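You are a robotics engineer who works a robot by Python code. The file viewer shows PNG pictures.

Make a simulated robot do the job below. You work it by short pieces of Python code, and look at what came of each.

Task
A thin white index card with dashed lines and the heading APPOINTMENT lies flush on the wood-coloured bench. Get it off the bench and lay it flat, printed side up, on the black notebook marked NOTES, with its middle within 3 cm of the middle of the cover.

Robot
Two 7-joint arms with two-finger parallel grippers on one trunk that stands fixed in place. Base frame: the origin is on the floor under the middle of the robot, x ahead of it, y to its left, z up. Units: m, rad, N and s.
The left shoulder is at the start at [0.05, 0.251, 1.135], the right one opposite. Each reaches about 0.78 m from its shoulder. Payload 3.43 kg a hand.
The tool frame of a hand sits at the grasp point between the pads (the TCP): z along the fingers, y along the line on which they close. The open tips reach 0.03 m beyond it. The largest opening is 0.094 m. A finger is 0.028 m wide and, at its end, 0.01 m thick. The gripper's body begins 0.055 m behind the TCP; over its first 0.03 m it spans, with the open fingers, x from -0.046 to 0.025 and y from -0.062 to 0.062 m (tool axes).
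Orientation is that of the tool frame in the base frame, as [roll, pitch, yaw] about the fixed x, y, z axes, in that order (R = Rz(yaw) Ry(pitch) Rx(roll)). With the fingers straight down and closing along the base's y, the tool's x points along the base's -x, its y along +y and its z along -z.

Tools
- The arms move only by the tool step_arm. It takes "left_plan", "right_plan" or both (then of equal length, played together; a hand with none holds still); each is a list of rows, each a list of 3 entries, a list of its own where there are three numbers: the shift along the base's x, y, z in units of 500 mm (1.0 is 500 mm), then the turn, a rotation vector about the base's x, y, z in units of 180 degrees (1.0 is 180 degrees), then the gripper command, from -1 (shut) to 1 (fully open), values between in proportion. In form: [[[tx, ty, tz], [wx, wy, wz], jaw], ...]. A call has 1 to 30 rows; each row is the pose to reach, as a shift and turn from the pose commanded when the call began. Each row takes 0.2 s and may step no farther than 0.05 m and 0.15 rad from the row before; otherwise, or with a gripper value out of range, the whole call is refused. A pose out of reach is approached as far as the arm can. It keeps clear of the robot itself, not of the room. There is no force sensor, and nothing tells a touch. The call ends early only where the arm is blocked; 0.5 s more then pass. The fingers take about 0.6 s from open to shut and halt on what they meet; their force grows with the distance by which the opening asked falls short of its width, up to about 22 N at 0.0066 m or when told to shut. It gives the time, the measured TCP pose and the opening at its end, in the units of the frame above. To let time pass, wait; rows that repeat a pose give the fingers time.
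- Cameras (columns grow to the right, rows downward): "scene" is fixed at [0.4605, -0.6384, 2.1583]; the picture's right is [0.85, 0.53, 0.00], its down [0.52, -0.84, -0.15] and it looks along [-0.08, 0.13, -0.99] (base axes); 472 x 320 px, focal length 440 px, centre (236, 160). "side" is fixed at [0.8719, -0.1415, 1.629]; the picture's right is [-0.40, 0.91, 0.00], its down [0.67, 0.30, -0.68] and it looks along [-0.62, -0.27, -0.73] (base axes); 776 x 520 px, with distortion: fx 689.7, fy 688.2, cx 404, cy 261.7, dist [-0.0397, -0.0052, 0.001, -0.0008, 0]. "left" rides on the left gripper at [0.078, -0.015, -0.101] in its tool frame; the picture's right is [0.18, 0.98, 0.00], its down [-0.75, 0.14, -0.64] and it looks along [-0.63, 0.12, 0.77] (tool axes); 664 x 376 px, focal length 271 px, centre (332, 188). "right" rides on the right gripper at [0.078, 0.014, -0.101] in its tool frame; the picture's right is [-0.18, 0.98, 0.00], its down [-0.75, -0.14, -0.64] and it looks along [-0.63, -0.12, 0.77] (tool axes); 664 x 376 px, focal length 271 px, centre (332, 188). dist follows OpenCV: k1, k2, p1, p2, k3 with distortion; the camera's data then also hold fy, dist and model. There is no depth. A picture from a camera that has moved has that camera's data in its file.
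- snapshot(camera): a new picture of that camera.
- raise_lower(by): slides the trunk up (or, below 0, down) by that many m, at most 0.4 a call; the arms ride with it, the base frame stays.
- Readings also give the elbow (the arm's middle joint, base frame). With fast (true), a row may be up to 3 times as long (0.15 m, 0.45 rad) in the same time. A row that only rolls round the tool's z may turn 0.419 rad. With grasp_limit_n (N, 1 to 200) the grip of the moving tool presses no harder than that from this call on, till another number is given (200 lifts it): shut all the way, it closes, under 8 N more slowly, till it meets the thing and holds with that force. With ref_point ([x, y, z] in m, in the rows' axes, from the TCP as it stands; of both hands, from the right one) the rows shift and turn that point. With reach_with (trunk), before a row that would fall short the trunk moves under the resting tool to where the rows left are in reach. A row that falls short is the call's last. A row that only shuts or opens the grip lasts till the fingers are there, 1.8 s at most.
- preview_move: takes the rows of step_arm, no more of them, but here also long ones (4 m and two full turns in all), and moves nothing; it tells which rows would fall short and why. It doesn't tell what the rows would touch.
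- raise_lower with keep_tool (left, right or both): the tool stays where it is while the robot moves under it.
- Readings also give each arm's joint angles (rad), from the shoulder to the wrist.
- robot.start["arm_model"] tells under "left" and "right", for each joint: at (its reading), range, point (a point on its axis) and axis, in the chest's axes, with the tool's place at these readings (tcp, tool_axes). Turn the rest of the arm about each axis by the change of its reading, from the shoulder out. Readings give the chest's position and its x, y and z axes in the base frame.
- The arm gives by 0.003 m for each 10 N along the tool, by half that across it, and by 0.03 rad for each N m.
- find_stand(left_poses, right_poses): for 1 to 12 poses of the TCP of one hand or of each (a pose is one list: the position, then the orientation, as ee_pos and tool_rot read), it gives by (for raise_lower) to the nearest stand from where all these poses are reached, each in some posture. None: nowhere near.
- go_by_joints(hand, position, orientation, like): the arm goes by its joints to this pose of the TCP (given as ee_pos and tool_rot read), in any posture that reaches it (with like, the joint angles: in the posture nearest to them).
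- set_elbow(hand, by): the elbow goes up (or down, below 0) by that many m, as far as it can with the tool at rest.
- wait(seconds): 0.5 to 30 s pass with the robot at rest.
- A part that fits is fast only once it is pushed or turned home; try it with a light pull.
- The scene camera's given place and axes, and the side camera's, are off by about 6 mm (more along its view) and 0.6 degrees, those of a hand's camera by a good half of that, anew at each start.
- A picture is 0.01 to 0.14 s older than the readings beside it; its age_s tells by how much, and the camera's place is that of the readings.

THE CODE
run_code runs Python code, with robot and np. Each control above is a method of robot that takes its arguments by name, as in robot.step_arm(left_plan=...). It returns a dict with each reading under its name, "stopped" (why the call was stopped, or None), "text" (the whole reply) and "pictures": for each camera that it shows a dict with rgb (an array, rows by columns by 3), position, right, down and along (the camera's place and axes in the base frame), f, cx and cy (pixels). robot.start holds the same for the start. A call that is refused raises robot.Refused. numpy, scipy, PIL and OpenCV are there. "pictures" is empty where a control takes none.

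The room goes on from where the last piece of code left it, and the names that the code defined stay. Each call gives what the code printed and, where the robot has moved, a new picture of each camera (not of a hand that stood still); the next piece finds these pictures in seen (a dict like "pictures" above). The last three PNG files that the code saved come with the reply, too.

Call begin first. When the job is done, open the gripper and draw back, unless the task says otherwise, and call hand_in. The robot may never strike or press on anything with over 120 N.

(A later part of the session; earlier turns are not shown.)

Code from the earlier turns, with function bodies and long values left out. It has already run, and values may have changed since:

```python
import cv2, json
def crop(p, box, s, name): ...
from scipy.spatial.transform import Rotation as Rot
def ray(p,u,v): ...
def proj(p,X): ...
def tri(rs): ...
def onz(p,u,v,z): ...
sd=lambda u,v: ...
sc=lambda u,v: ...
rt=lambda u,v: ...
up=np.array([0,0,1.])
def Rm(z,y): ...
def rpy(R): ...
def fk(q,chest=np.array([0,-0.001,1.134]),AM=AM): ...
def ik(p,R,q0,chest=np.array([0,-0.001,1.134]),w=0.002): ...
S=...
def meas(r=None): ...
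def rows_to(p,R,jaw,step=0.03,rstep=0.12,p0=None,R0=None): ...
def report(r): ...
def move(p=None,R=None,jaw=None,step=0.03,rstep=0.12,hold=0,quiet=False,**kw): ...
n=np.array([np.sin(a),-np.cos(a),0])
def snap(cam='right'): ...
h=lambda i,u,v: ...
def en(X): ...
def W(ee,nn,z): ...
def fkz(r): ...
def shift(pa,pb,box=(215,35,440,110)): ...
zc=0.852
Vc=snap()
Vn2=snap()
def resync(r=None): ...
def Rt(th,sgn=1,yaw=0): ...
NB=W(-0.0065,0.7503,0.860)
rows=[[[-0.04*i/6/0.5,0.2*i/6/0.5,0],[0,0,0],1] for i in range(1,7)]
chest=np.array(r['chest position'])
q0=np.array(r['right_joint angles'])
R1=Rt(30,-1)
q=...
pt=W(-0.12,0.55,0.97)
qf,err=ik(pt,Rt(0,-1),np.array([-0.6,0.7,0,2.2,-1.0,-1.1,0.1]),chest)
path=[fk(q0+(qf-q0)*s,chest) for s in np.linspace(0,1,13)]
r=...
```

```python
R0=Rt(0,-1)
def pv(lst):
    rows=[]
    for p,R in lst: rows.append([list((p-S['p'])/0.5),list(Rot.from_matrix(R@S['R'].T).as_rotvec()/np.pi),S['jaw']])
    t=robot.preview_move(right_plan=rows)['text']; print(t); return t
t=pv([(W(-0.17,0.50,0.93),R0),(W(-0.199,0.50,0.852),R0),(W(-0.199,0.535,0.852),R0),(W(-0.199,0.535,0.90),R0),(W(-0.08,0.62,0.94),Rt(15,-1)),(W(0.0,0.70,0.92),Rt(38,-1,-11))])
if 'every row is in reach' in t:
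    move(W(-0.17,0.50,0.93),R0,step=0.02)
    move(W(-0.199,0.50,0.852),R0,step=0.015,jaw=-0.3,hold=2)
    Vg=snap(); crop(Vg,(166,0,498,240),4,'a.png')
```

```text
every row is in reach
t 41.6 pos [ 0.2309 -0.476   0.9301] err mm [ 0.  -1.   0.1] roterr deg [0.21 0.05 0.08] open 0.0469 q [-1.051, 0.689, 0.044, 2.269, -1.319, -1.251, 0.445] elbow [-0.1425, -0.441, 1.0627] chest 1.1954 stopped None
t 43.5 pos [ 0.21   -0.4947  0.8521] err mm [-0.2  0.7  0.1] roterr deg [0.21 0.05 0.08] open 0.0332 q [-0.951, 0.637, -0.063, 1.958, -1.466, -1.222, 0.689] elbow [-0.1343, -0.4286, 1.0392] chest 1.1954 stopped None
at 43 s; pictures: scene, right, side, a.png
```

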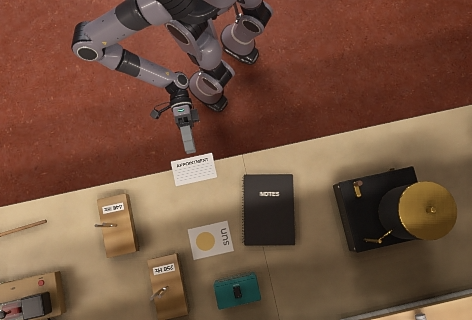

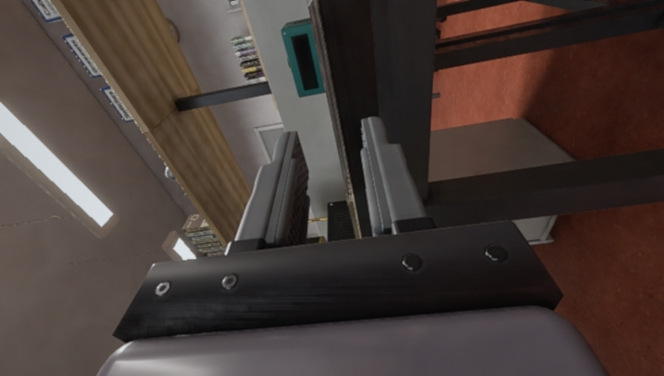

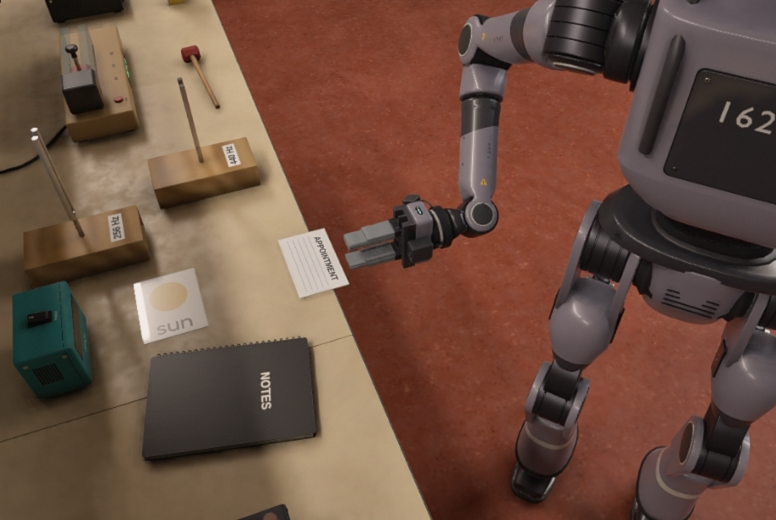

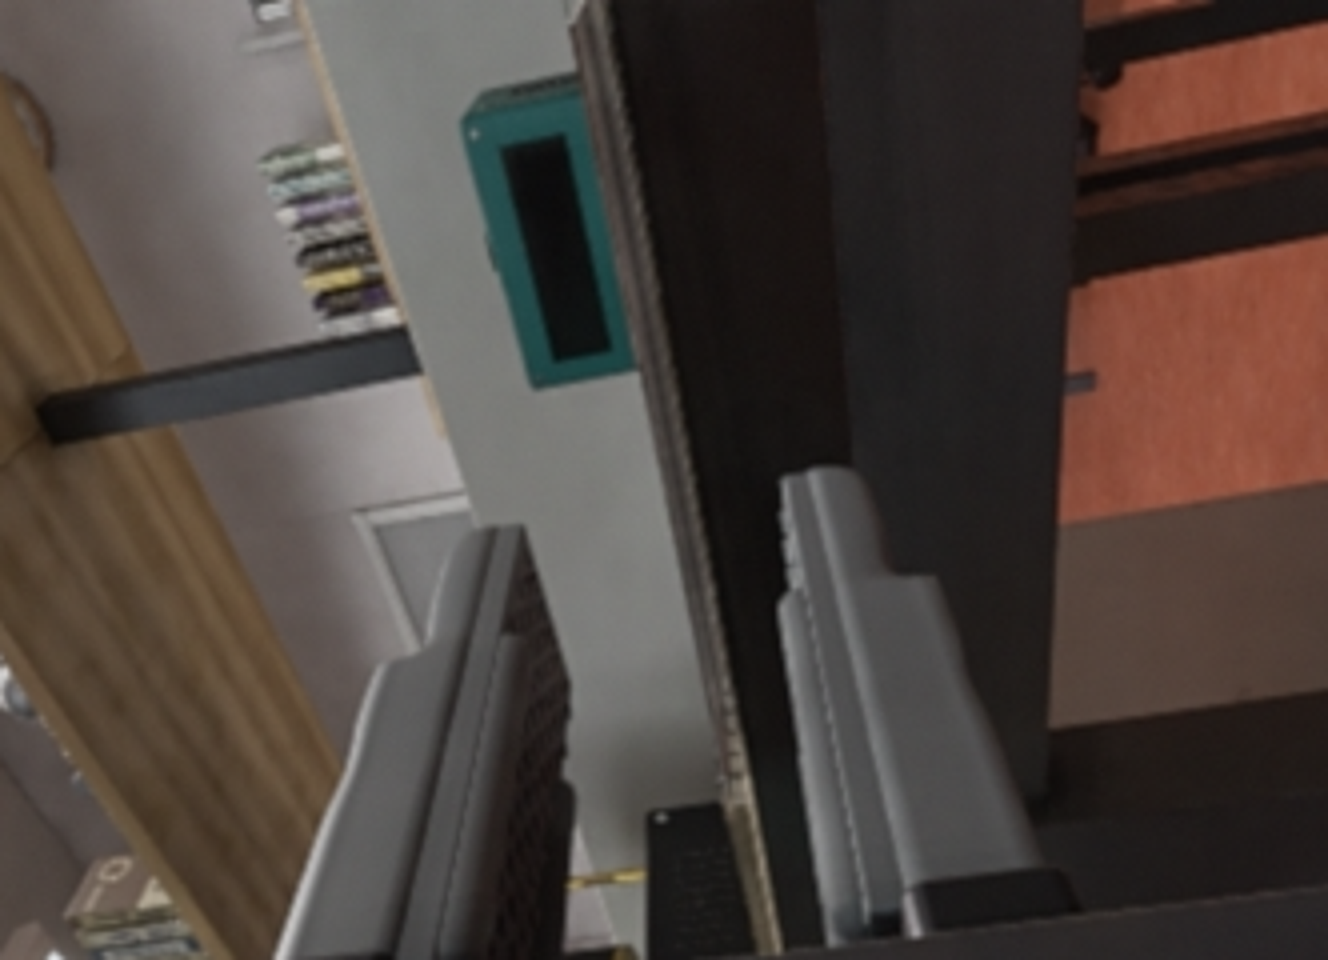

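```python
move(W(-0.199,0.532,0.852),R0,step=0.006,hold=2)
Vg=snap(); crop(Vg,(230,40,430,240),5,'a.png')
Vs=snap('side'); crop(Vs,(270,190,430,310),7,'b.png')
crop(snap('scene'),(160,120,240,200),10,'c.png')
p,R=meas()
for nm,X in {'cardB':W(-0.1356,0.5464,zc),'cardA':W(-0.2625,0.5469,zc),'cardC':W(-0.1356,0.6226,zc),'uptip+':p+R@[0.014,-0.026,0.03],'uptip-':p+R@[-0.014,-0.026,0.03]}.items():
    print(nm,(proj(Vs,X)-[270,190])*7)
for nm,X in {'card near mid':W(-0.213,0.5466,zc),'edge':W(-0.213,0.569,zc),'low tip':p+R@[0.014,0.0166,0.03],'up tip':p+R@[0.014,-0.0166,0.03]}.items():
    print(nm,(proj(Vg,X)-[230,40])*5)
```

```text
t 45.1 pos [ 0.2327 -0.517   0.8521] err mm [-0.1  1.1  0.1] roterr deg [0.21 0.05 0.08] open 0.0332 q [-0.895, 0.686, -0.031, 1.913, -1.395, -1.18, 0.686] elbow [-0.1205, -0.4403, 1.0352] chest 1.1944 stopped None
cardB [577.751  662.6875]
cardA [405.418  273.1255]
cardC [230.6478 760.5207]
uptip+ [398.1738 355.3047]
uptip- [435.4144 441.8688]
card near mid [498.6622 492.4534]
edge [499.7707 389.8201]
low tip [657.2873 402.9458]
up tip [349.1362 455.3741]
at 45 s; pictures: scene, right, side, a.png, b.png, c.png
```

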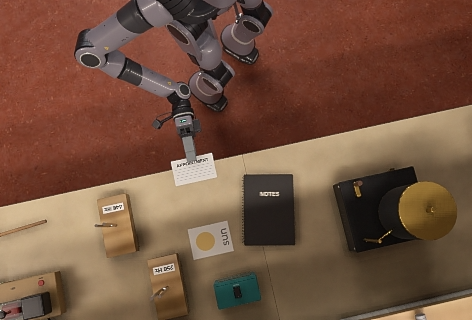

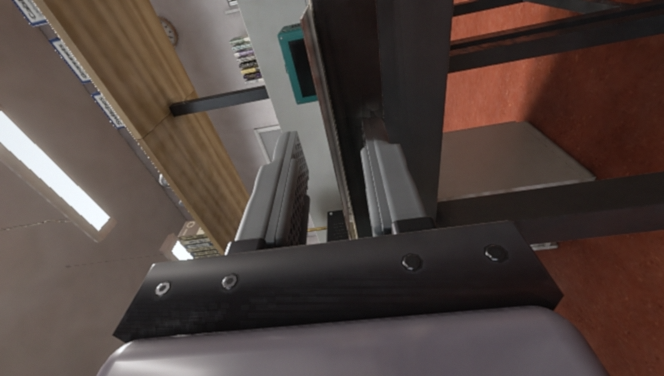

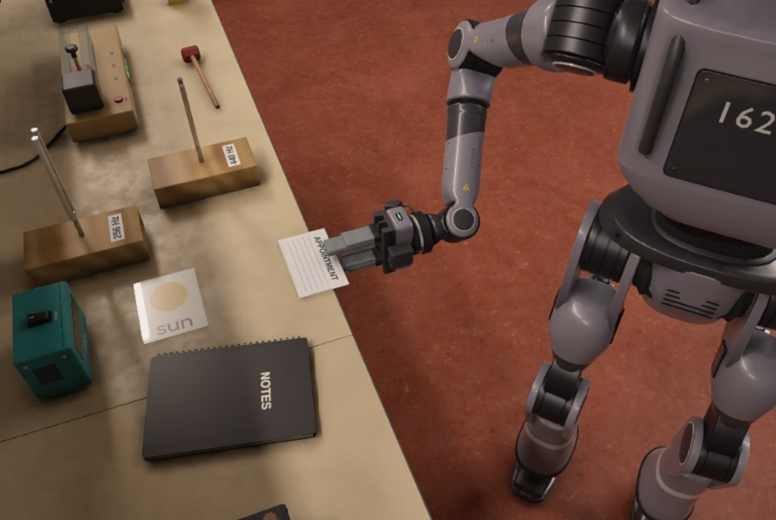

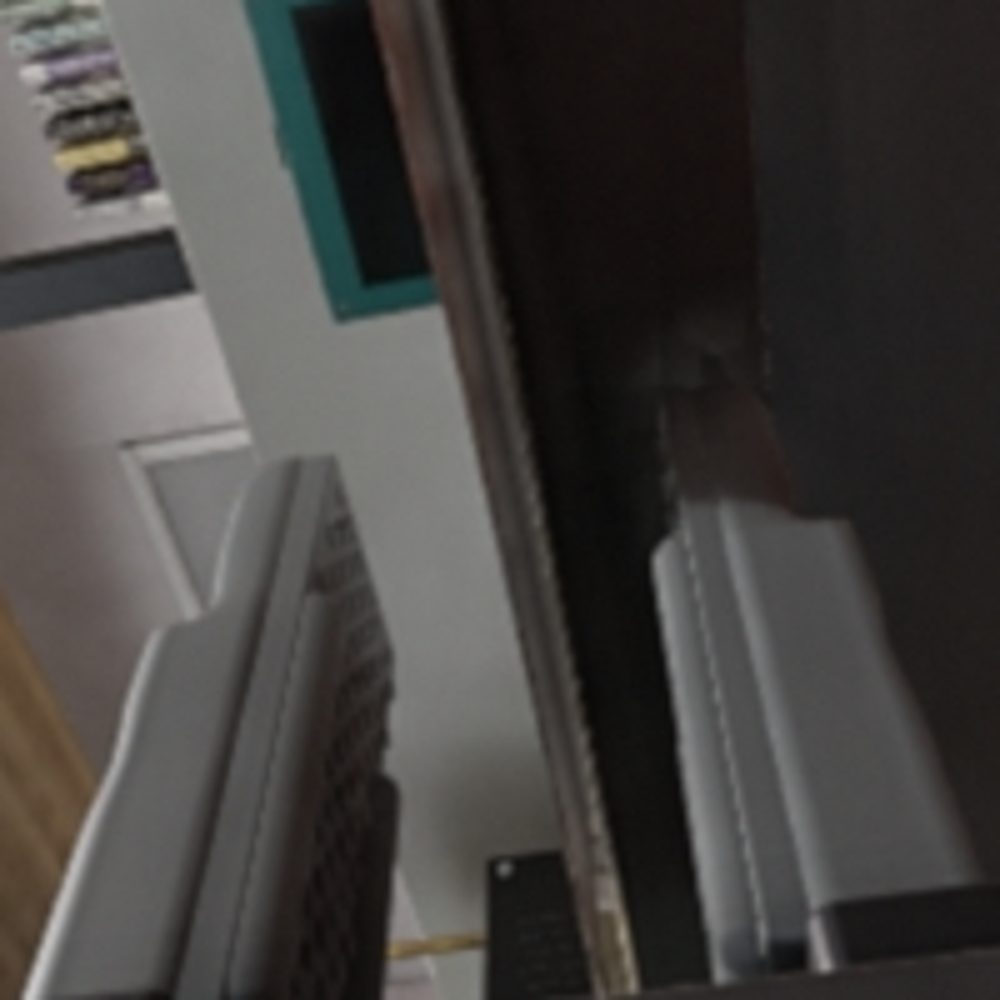

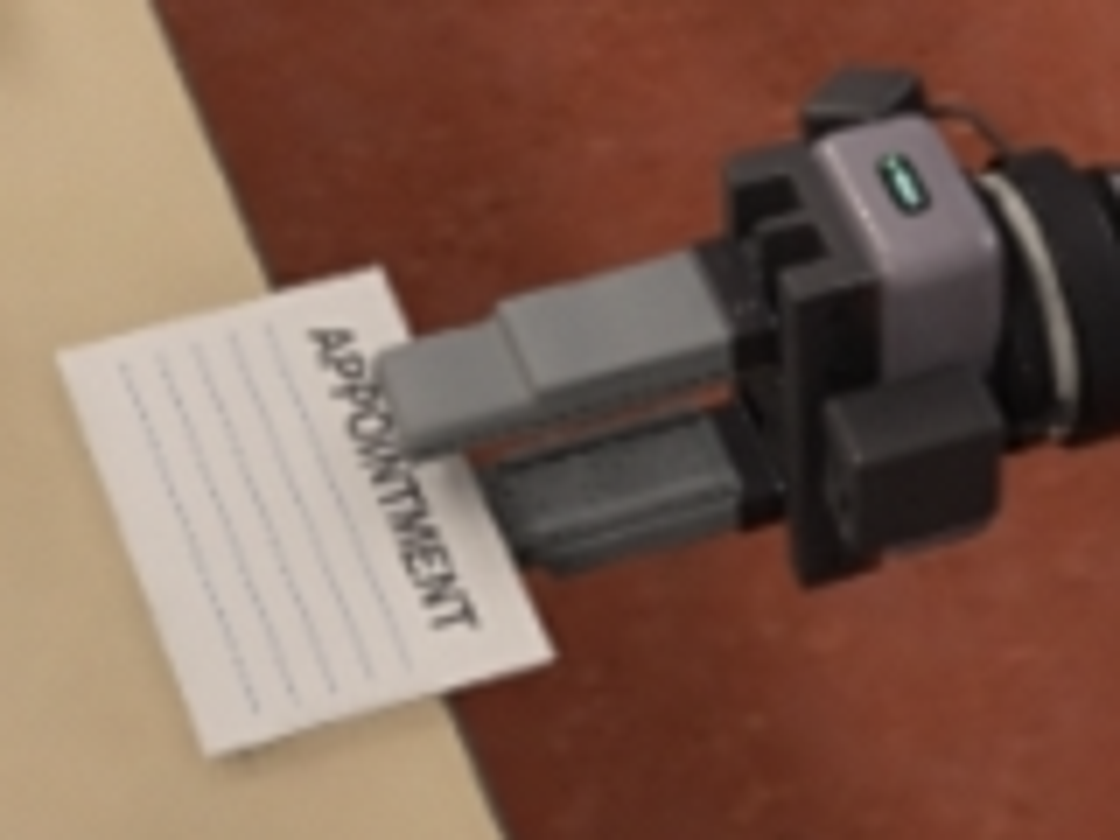

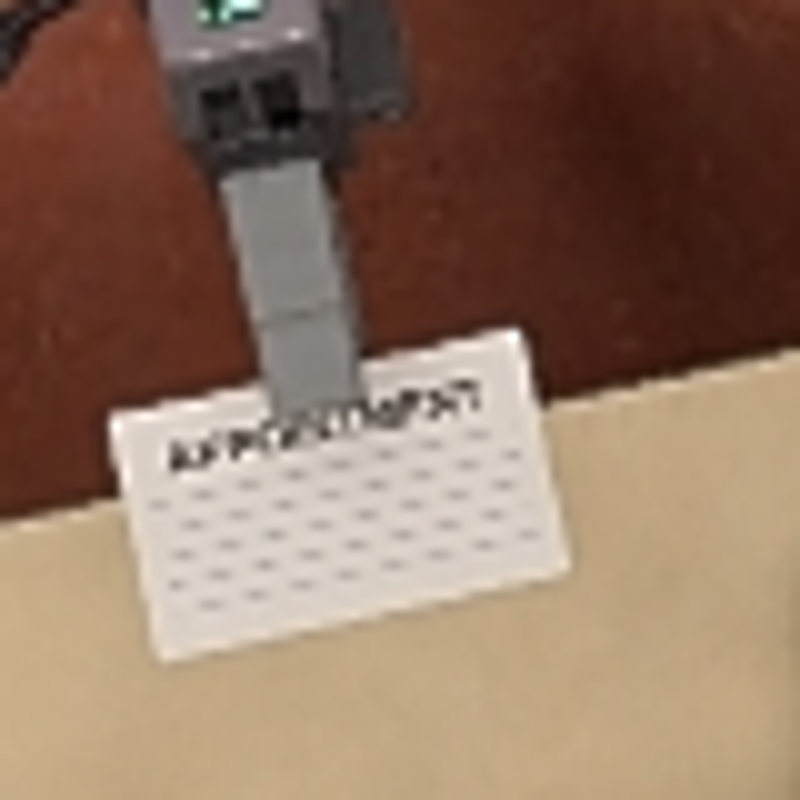

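```python
move(W(-0.199,0.534,0.8533),R0,hold=1)
rows=[[[0,0,0],[0,0,0],j] for j in (-0.45,-0.6,-0.72,-0.82,-0.9,-1,-1,-1)]
r=robot.step_arm(right_plan=rows); S.update(jaw=-1,last=r); report(r)
crop(snap('side'),(270,190,430,310),7,'b.png')
move(W(-0.199,0.534,0.885),R0,step=0.005,hold=1)
Vg=snap(); crop(Vg,(166,0,498,240),4,'a.png')
Vs=snap('side'); crop(Vs,(260,170,420,290),7,'c.png')
```

```text
t 45.7 pos [ 0.2325 -0.5196  0.8536] err mm [-1.7 -0.1  0.3] roterr deg [0.21 0.05 0.08] open 0.0332 q [-0.899, 0.689, -0.024, 1.916, -1.389, -1.176, 0.682] elbow [-0.1175, -0.4407, 1.035] chest 1.1944 stopped None
t 48.3 pos [ 0.2325 -0.5196  0.8536] err mm [-1.7 -0.1  0.3] roterr deg [0.21 0.05 0.08] open 0.0013 q [-0.899, 0.689, -0.024, 1.916, -1.388, -1.176, 0.682] elbow [-0.1175, -0.4407, 1.035] chest 1.1944 stopped None
t 50.0 pos [ 0.2335 -0.5199  0.8852] err mm [-0.7 -0.4  0.2] roterr deg [0.33 0.01 0.14] open 0.0013 q [-0.988, 0.716, 0.059, 2.04, -1.328, -1.173, 0.62] elbow [-0.1263, -0.4477, 1.0538] chest 1.1944 stopped None
at 50 s; pictures: scene, right, side, b.png, a.png, c.png
```

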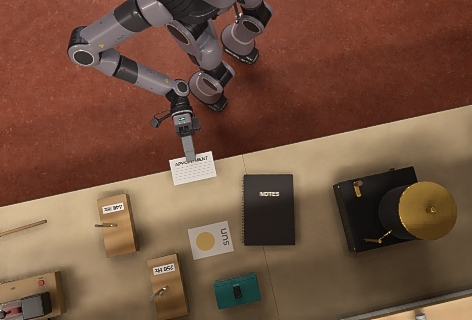

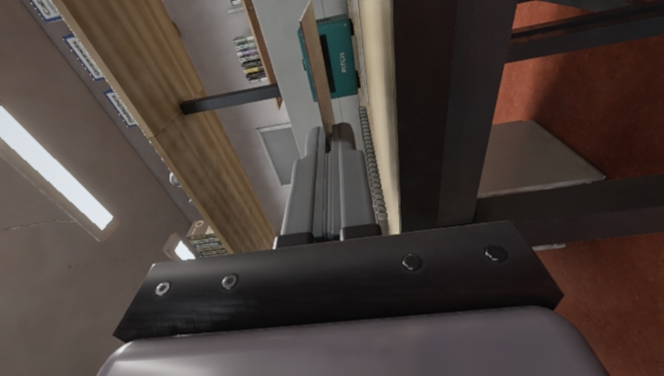

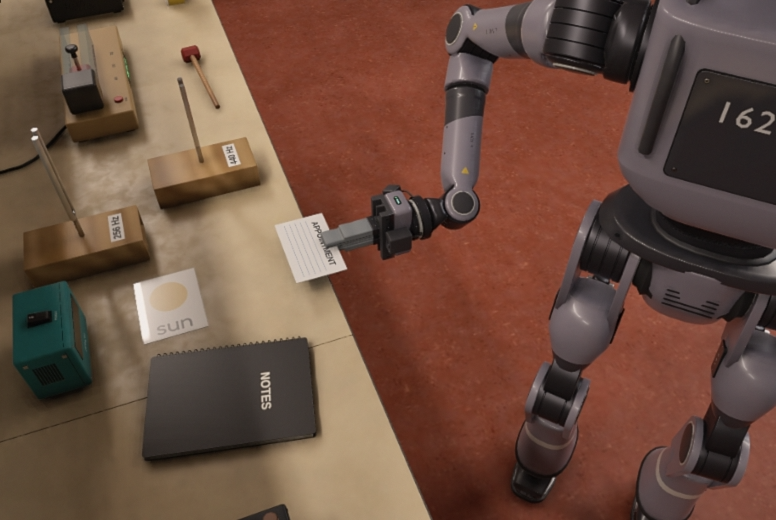

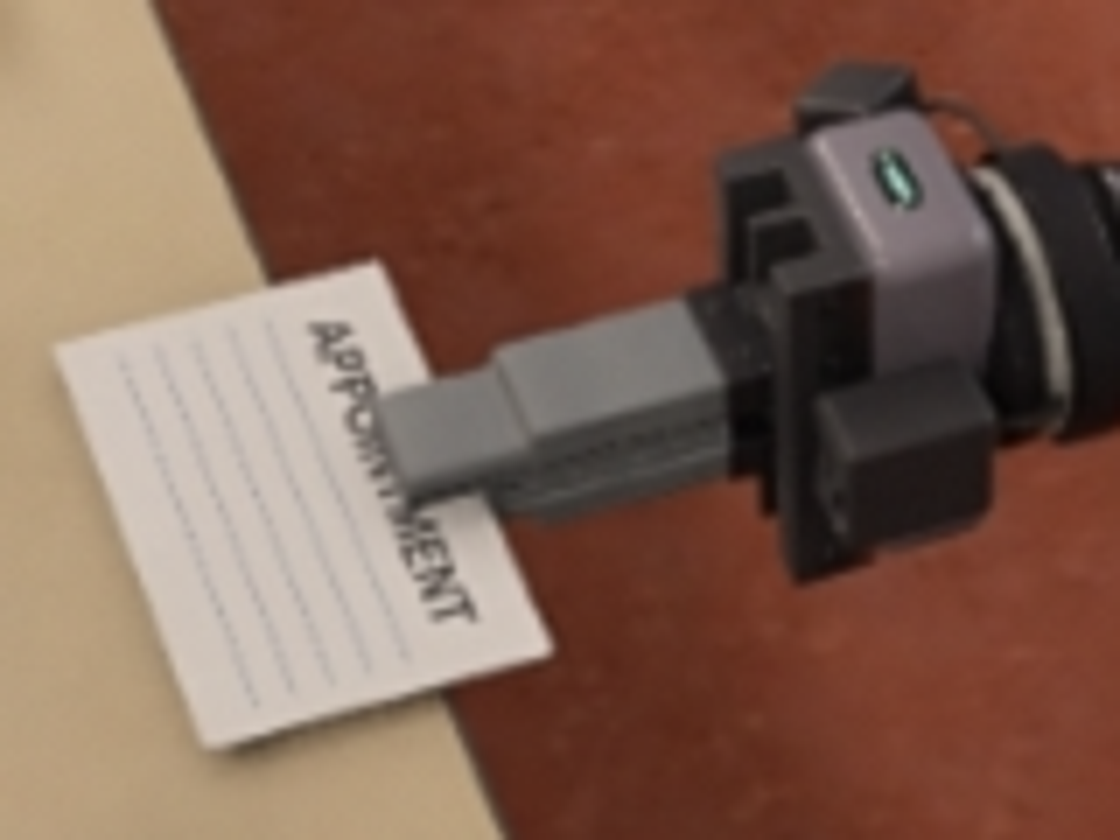

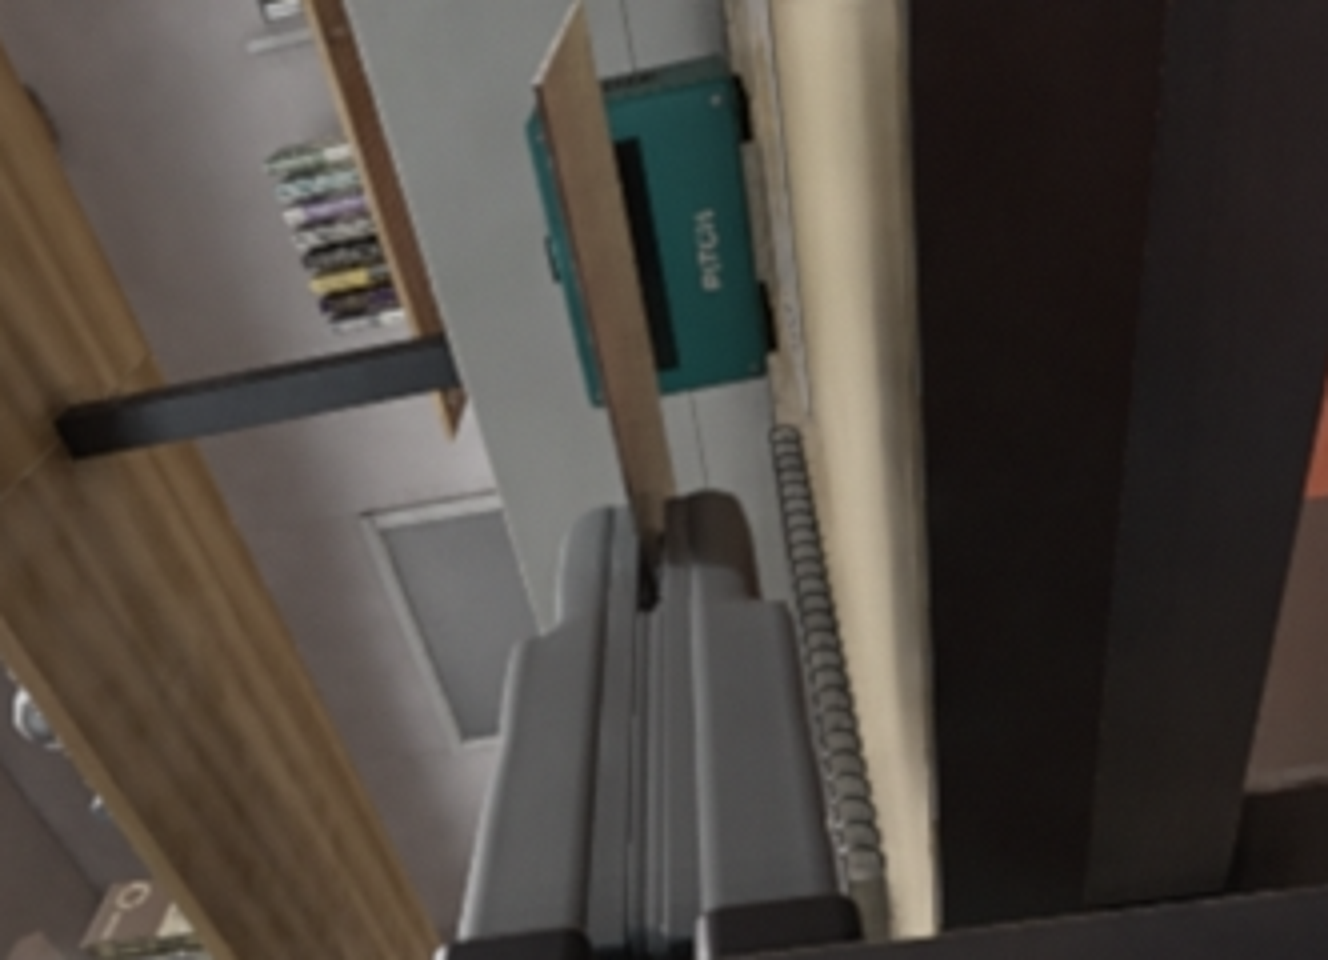

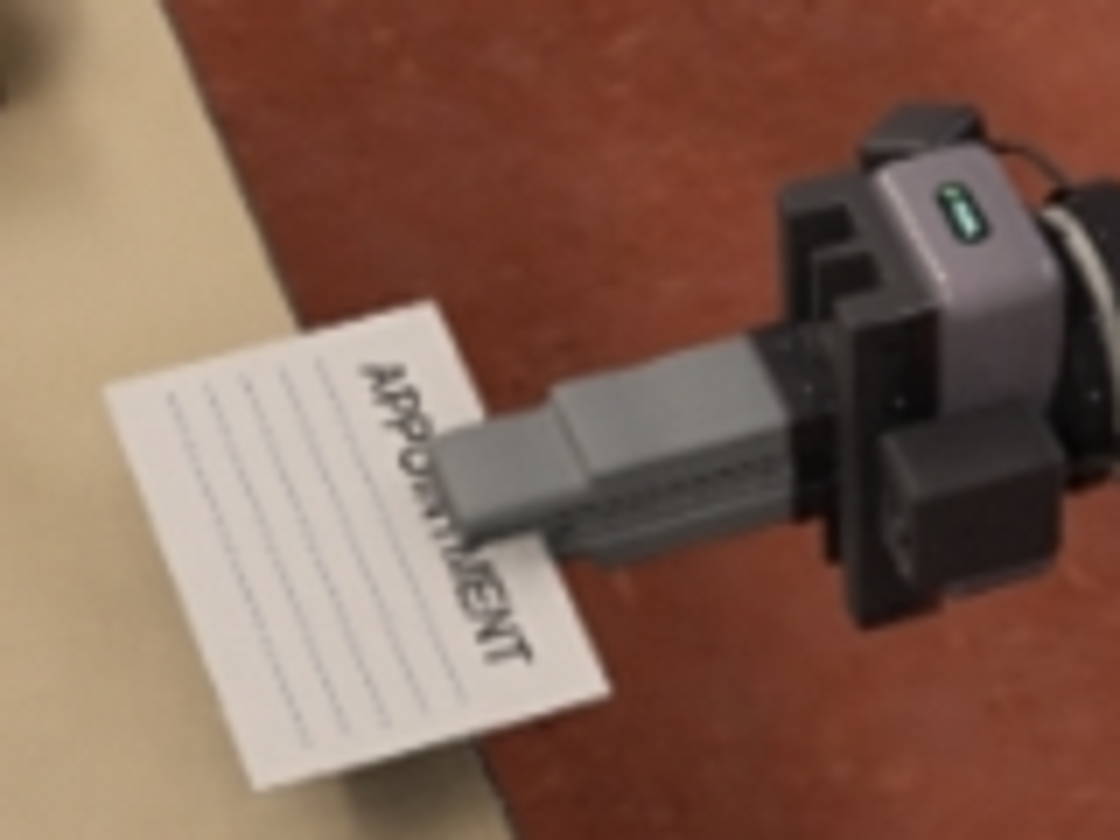

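```python
yaw=-11.4; TH=35
d=Rot.from_euler('z',yaw,degrees=True).apply(n)
Rp=Rt(TH,-1,yaw); zt=Rp[:,2]; yt=Rp[:,1]
F=NB+0.040*d
Pp=F-0.0886*zt
print(en(Pp))
t=pv([(W(-0.19,0.54,0.92),R0),(W(-0.10,0.61,0.95),Rt(15,-1,-5)),(Pp+0.04*up,Rp),(Pp,Rp),(Pp-0.02*up-0.03*d,Rp)])
if 'every row is in reach' in t:
    move(W(-0.19,0.54,0.92),R0,step=0.012)
    move(W(-0.10,0.61,0.95),Rt(15,-1,-5),step=0.015,rstep=0.05)
    move(Pp+0.025*up,Rp,step=0.015,rstep=0.05,hold=2)
    Vg=snap(); crop(Vg,(166,0,498,240),4,'a.png')
    Vs=snap('side'); crop(Vs,(130,270,410,480),4,'b.png')
    crop(snap('scene'),(210,140,330,260),8,'c.png')
```

```text
[-0.0001  0.7184  0.9108]
every row is in reach
t 51.4 pos [ 0.2461 -0.5169  0.9189] err mm [ 1.3  0.6 -1.1] roterr deg [0.13 0.05 0.02] open 0.0013 q [-1.035, 0.747, 0.138, 2.162, -1.237, -1.178, 0.52] elbow [-0.1283, -0.4532, 1.0678] chest 1.1964 stopped None
t 53.5 pos [ 0.3583 -0.5036  0.9492] err mm [ 0.3  0.3 -0.8] roterr deg [ 0.14 -0.04  0.04] open 0.0013 q [-0.49, 0.866, 0.037, 2.225, -0.543, -1.344, -0.054] elbow [-0.0251, -0.4795, 1.0161] chest 1.196 stopped None
t 55.9 pos [ 0.5043 -0.5108  0.9363] err mm [-1.  -0.1  0.5] roterr deg [-0.08 -0.05  0.08] open 0.0013 q [0.33, 0.686, -0.215, 1.686, -0.147, -1.47, -0.415] elbow [0.1457, -0.435, 0.9796] chest 1.196 stopped None
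at 56 s; pictures: scene, right, side, a.png, b.png, c.png
```

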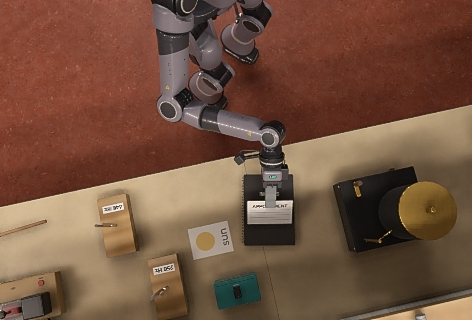

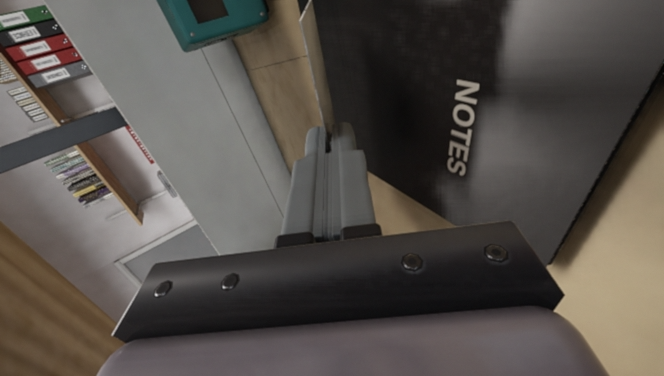

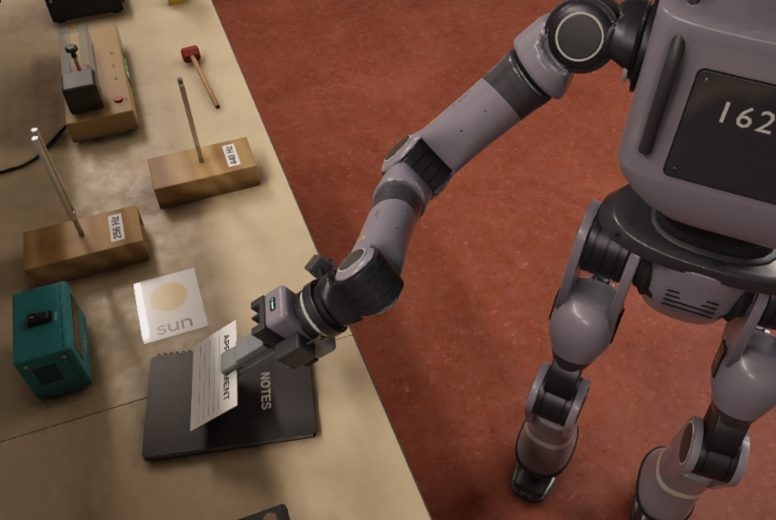

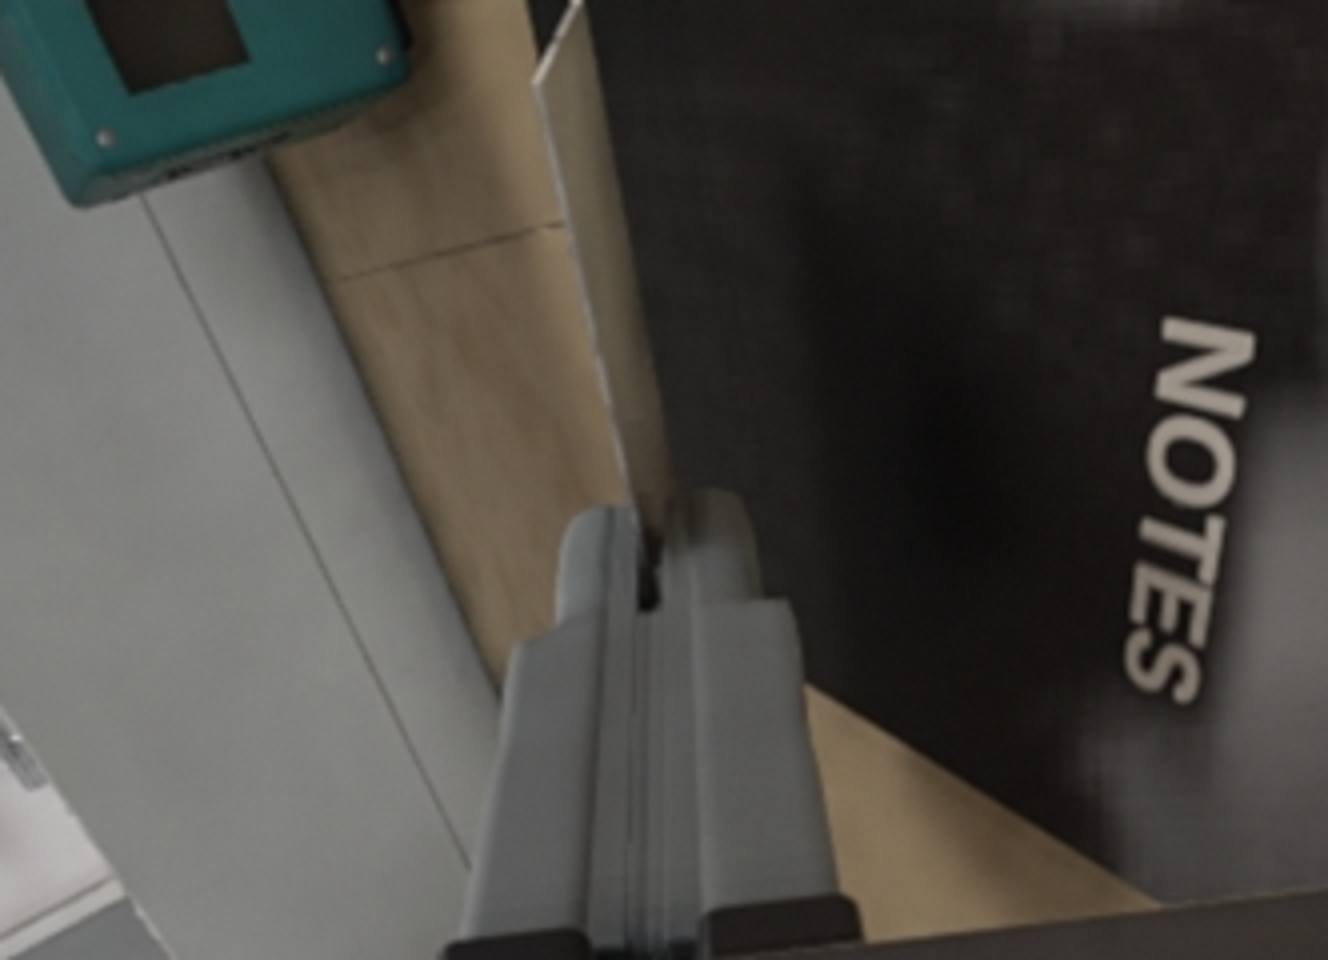

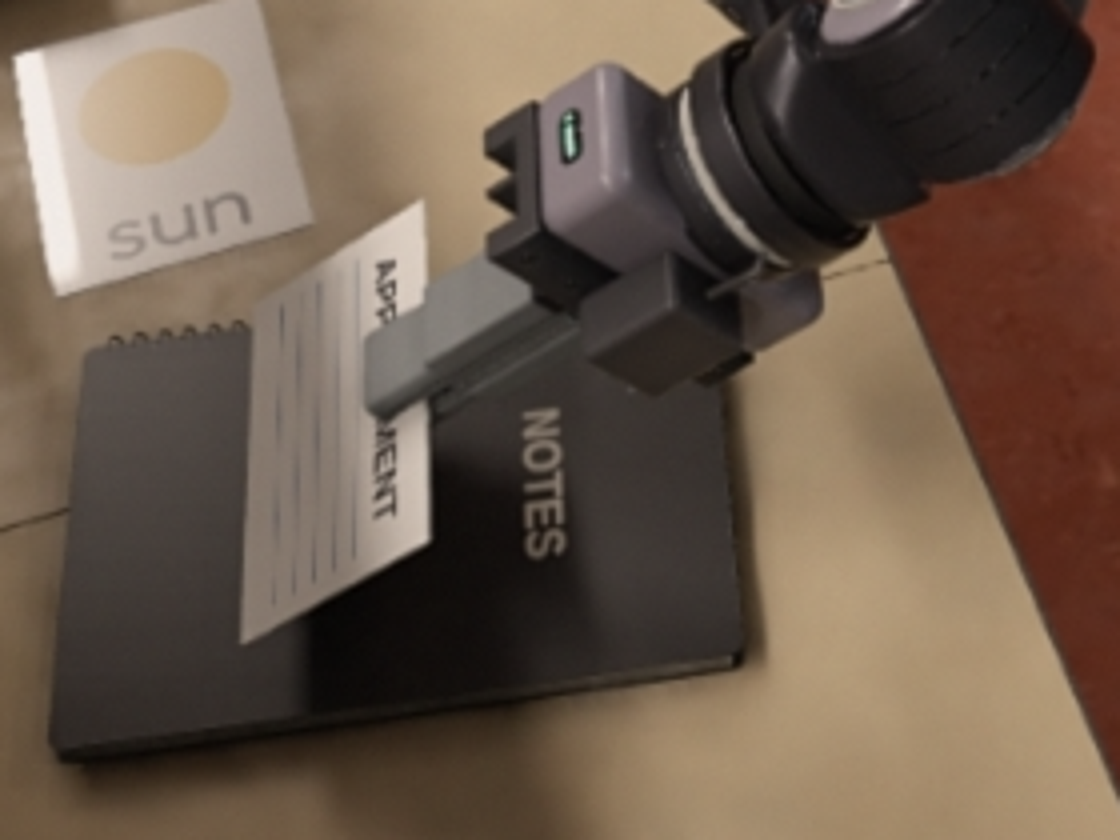

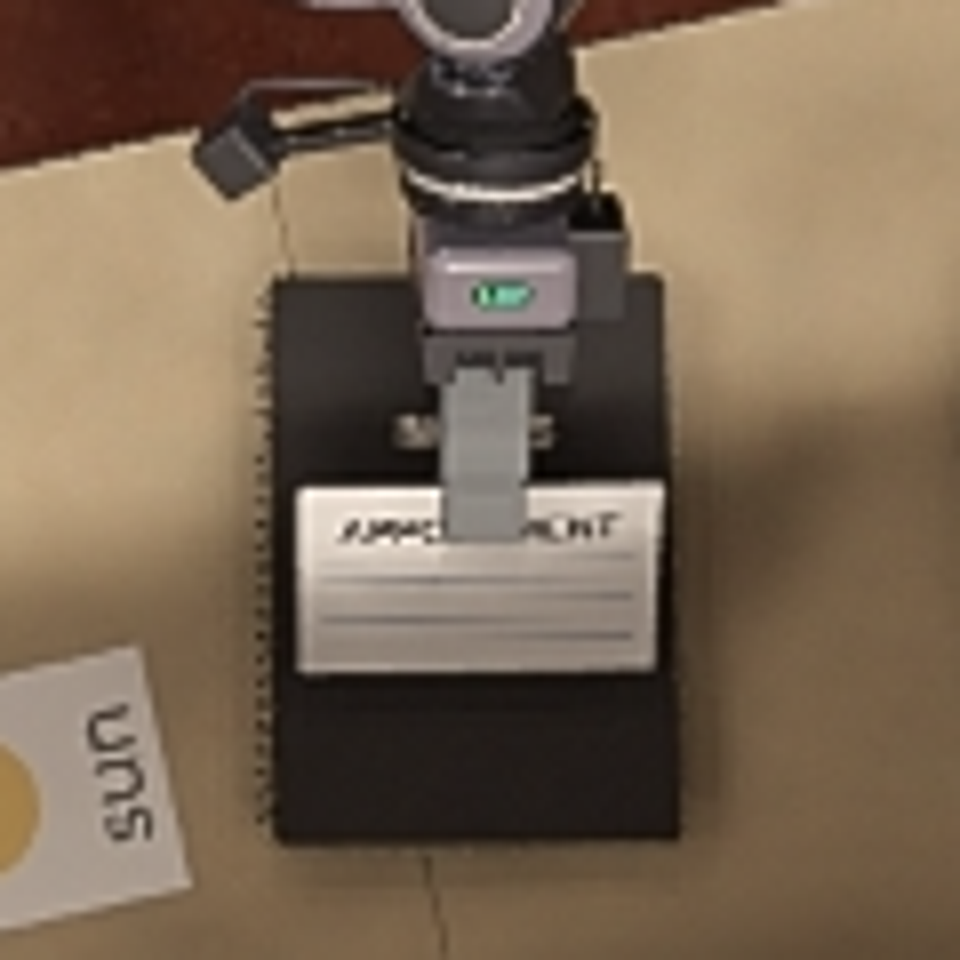

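```python
Va=Vg
move(Pp+0.007*up,Rp,step=0.005,hold=2)
Vb=snap(); crop(Vb,(166,0,498,240),4,'a.png')
# lettering height by plane sweep between hand pictures
def rect(p,z,c,half=(0.045,0.018),res=0.0003):
    s=np.cross(up,d)
    A,B=np.meshgrid(np.arange(-half[0],half[0],res),np.arange(-half[1],half[1],res))
    X=np.array([c[0],c[1],z])+A[...,None]*s+B[...,None]*d
    D=X-p['position']; Z=D@p['along']
    u=p['cx']+p['f']*(D@p['right'])/Z-0.5; v=p['cy']+p['f']*(D@p['down'])/Z-0.5
    return cv2.remap(cv2.cvtColor(p['rgb'],cv2.COLOR_RGB2GRAY),u.astype(np.float32),v.astype(np.float32),cv2.INTER_LINEAR).astype(float)
cN=onz(Vn2,406,20,0.86)
print(en(cN))
for nm,(pa,pb) in {'a-n2':(Va,Vn2),'b-n2':(Vb,Vn2),'c-n2':(Vc,Vn2),'a-b':(Va,Vb),'b-c':(Vb,Vc)}.items():
    zs=np.arange(0.85,0.872,0.0005)
    sc_=[np.corrcoef(rect(pa,z,cN,(0.035,0.01)).ravel(),rect(pb,z,cN,(0.035,0.01)).ravel())[0,1] for z in zs]
    print(nm,zs[np.argmax(sc_)].round(4),round(max(sc_),3))
Vs=snap('side'); crop(Vs,(130,270,410,480),4,'b.png')
```

```text
t 57.2 pos [ 0.5045 -0.5098  0.9173] err mm [-0.8  0.9 -0.5] roterr deg [-0.22 -0.15 -0.03] open 0.0013 q [0.307, 0.672, -0.225, 1.656, -0.169, -1.428, -0.386] elbow [0.1418, -0.4332, 0.9772] chest 1.196 stopped None
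[0.0064 0.705  0.86  ]
a-n2 0.862 0.901
b-n2 0.86 0.739
c-n2 0.8625 0.935
a-b 0.8535 0.782
b-c 0.8675 0.526
at 57 s; pictures: scene, right, side, a.png, b.png
```

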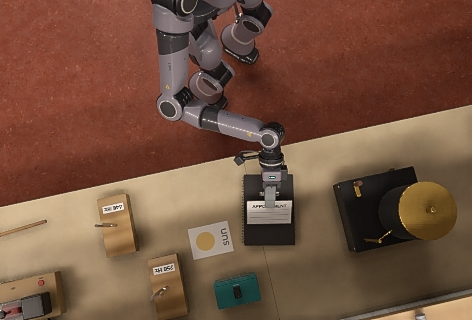

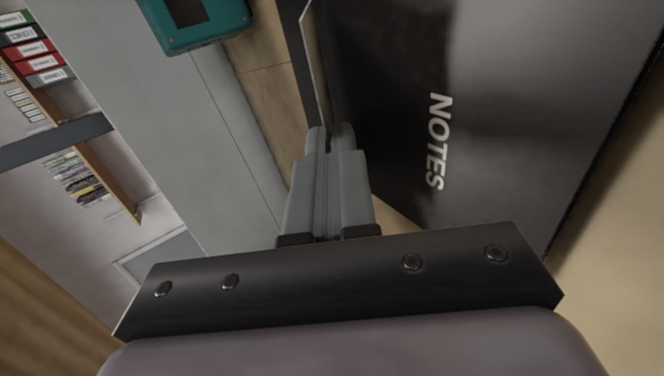

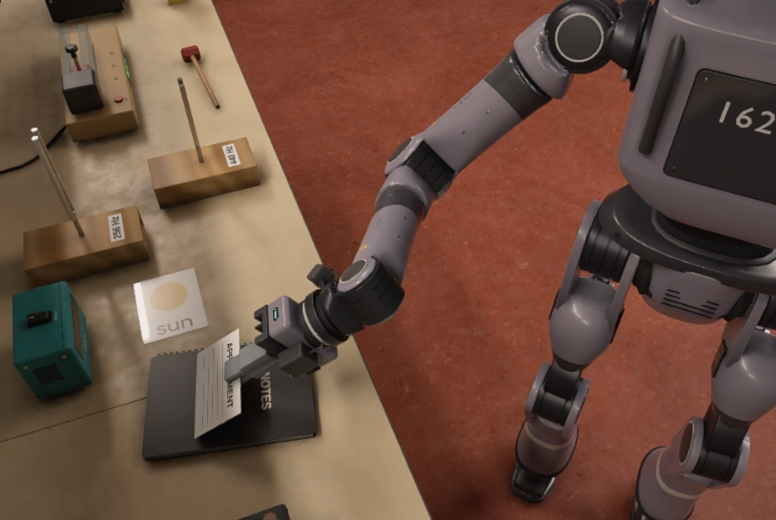

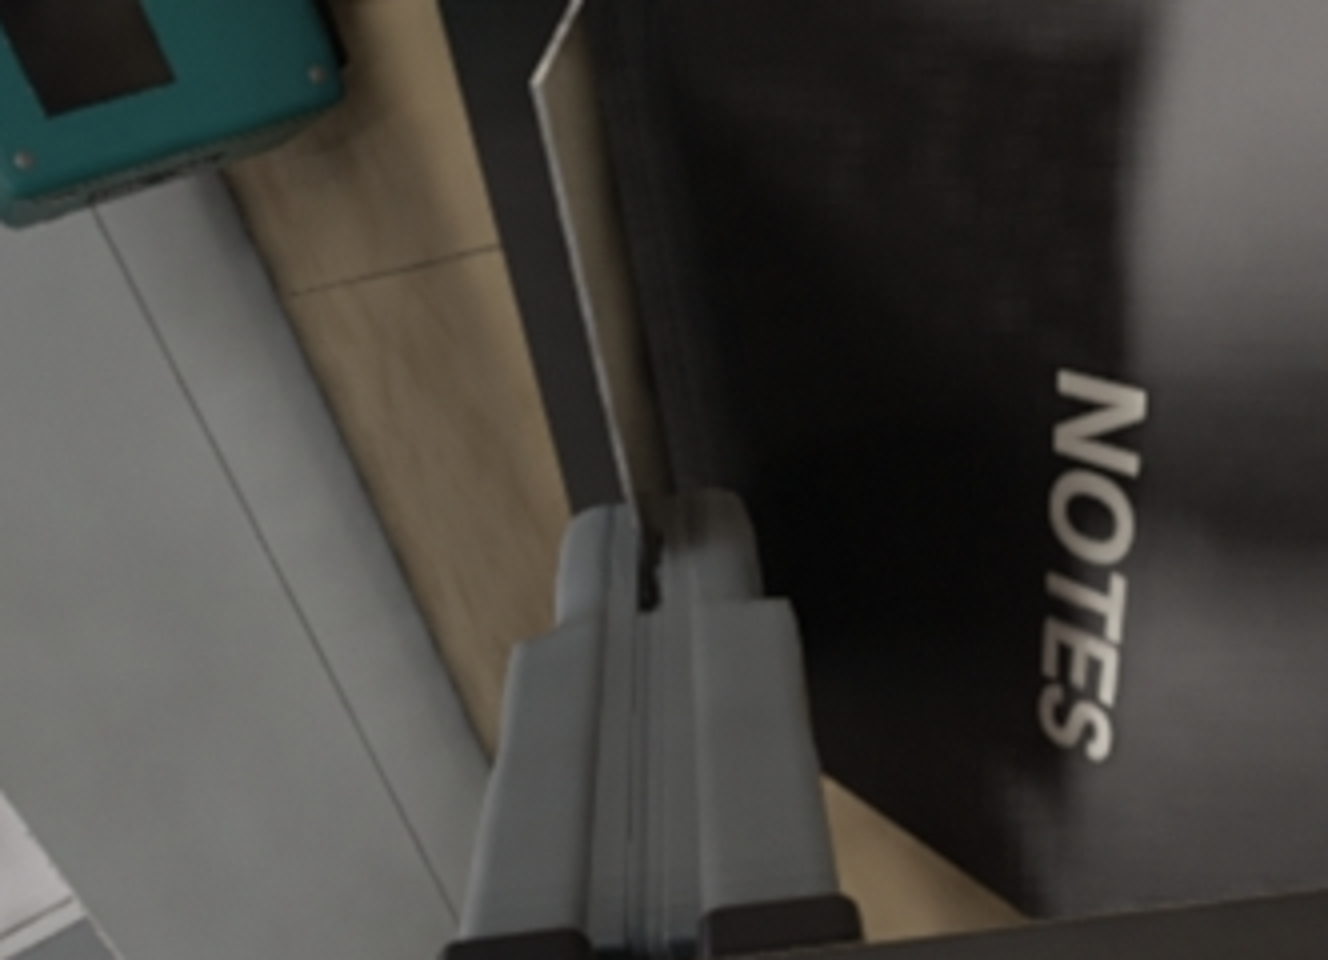

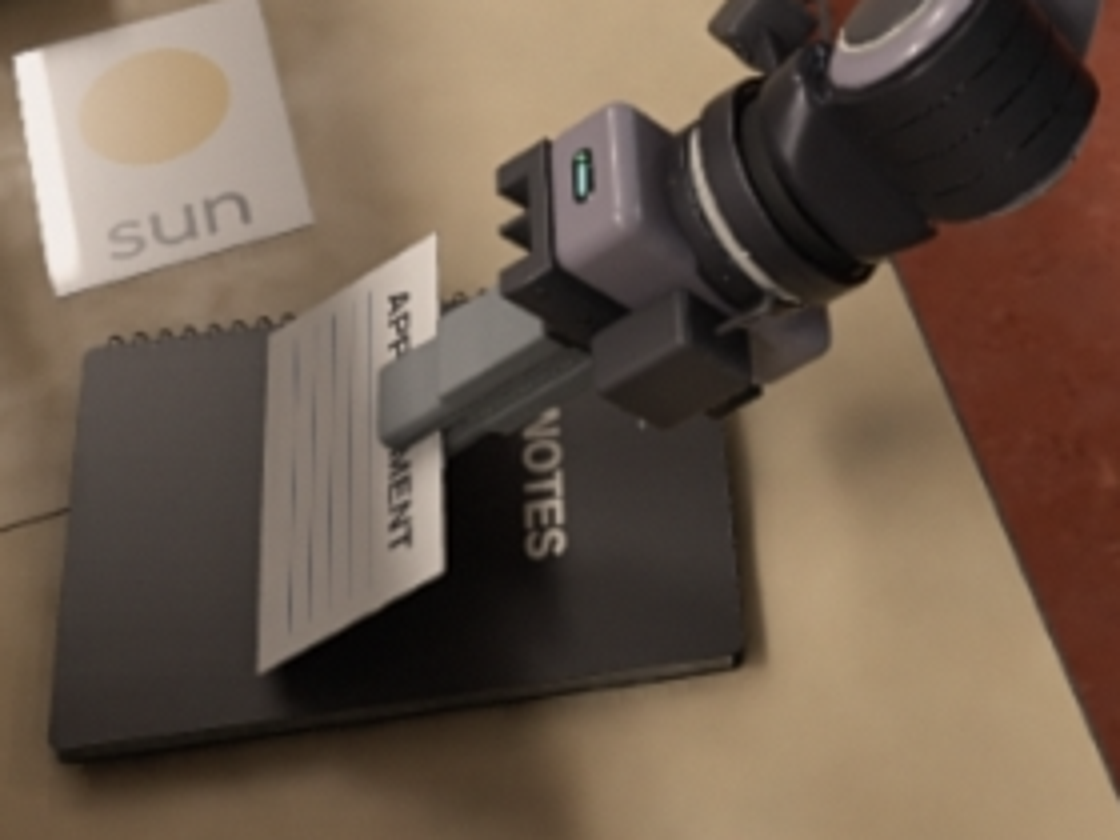

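```python
P1=Pp+0.0025*up
move(P1,Rp,step=0.0015,hold=2)
rows=[[[0,0,0],[0,0,0],j] for j in (-0.92,-0.92,-0.85,-0.85,-0.78,-0.7,-0.62,-0.55,-0.49,-0.49,-0.49)]
r=robot.step_arm(right_plan=rows); S.update(jaw=-0.49,last=r); report(r)
crop(snap(),(166,0,498,240),4,'a.png')
P2=P1-0.009*d-0.012*up
move(P2,Rp,step=0.002,hold=2)
crop(snap(),(166,0,498,240),4,'b.png')
crop(snap('side'),(130,270,410,480),4,'c.png')
```

```text
t 58.5 pos [ 0.5048 -0.5088  0.9134] err mm [-0.5  1.9  0.1] roterr deg [-0.22 -0.15 -0.03] open 0.0013 q [0.305, 0.668, -0.23, 1.644, -0.178, -1.417, -0.379] elbow [0.1422, -0.4321, 0.9755] chest 1.196 stopped None
t 61.3 pos [ 0.5053 -0.5093  0.9134] err mm [0.  1.4 0.1] roterr deg [-0.22 -0.15 -0.03] open 0.0236 q [0.307, 0.667, -0.23, 1.641, -0.178, -1.415, -0.379] elbow [0.1422, -0.4321, 0.9755] chest 1.196 stopped None
t 63.4 pos [ 0.5011 -0.5019  0.9018] err mm [0.8 1.2 0.5] roterr deg [-0.22 -0.15 -0.03] open 0.0236 q [0.278, 0.654, -0.241, 1.651, -0.202, -1.412, -0.351] elbow [0.1326, -0.4246, 0.9682] chest 1.196 stopped None
at 63 s; pictures: scene, right, side, a.png, b.png, c.png
```

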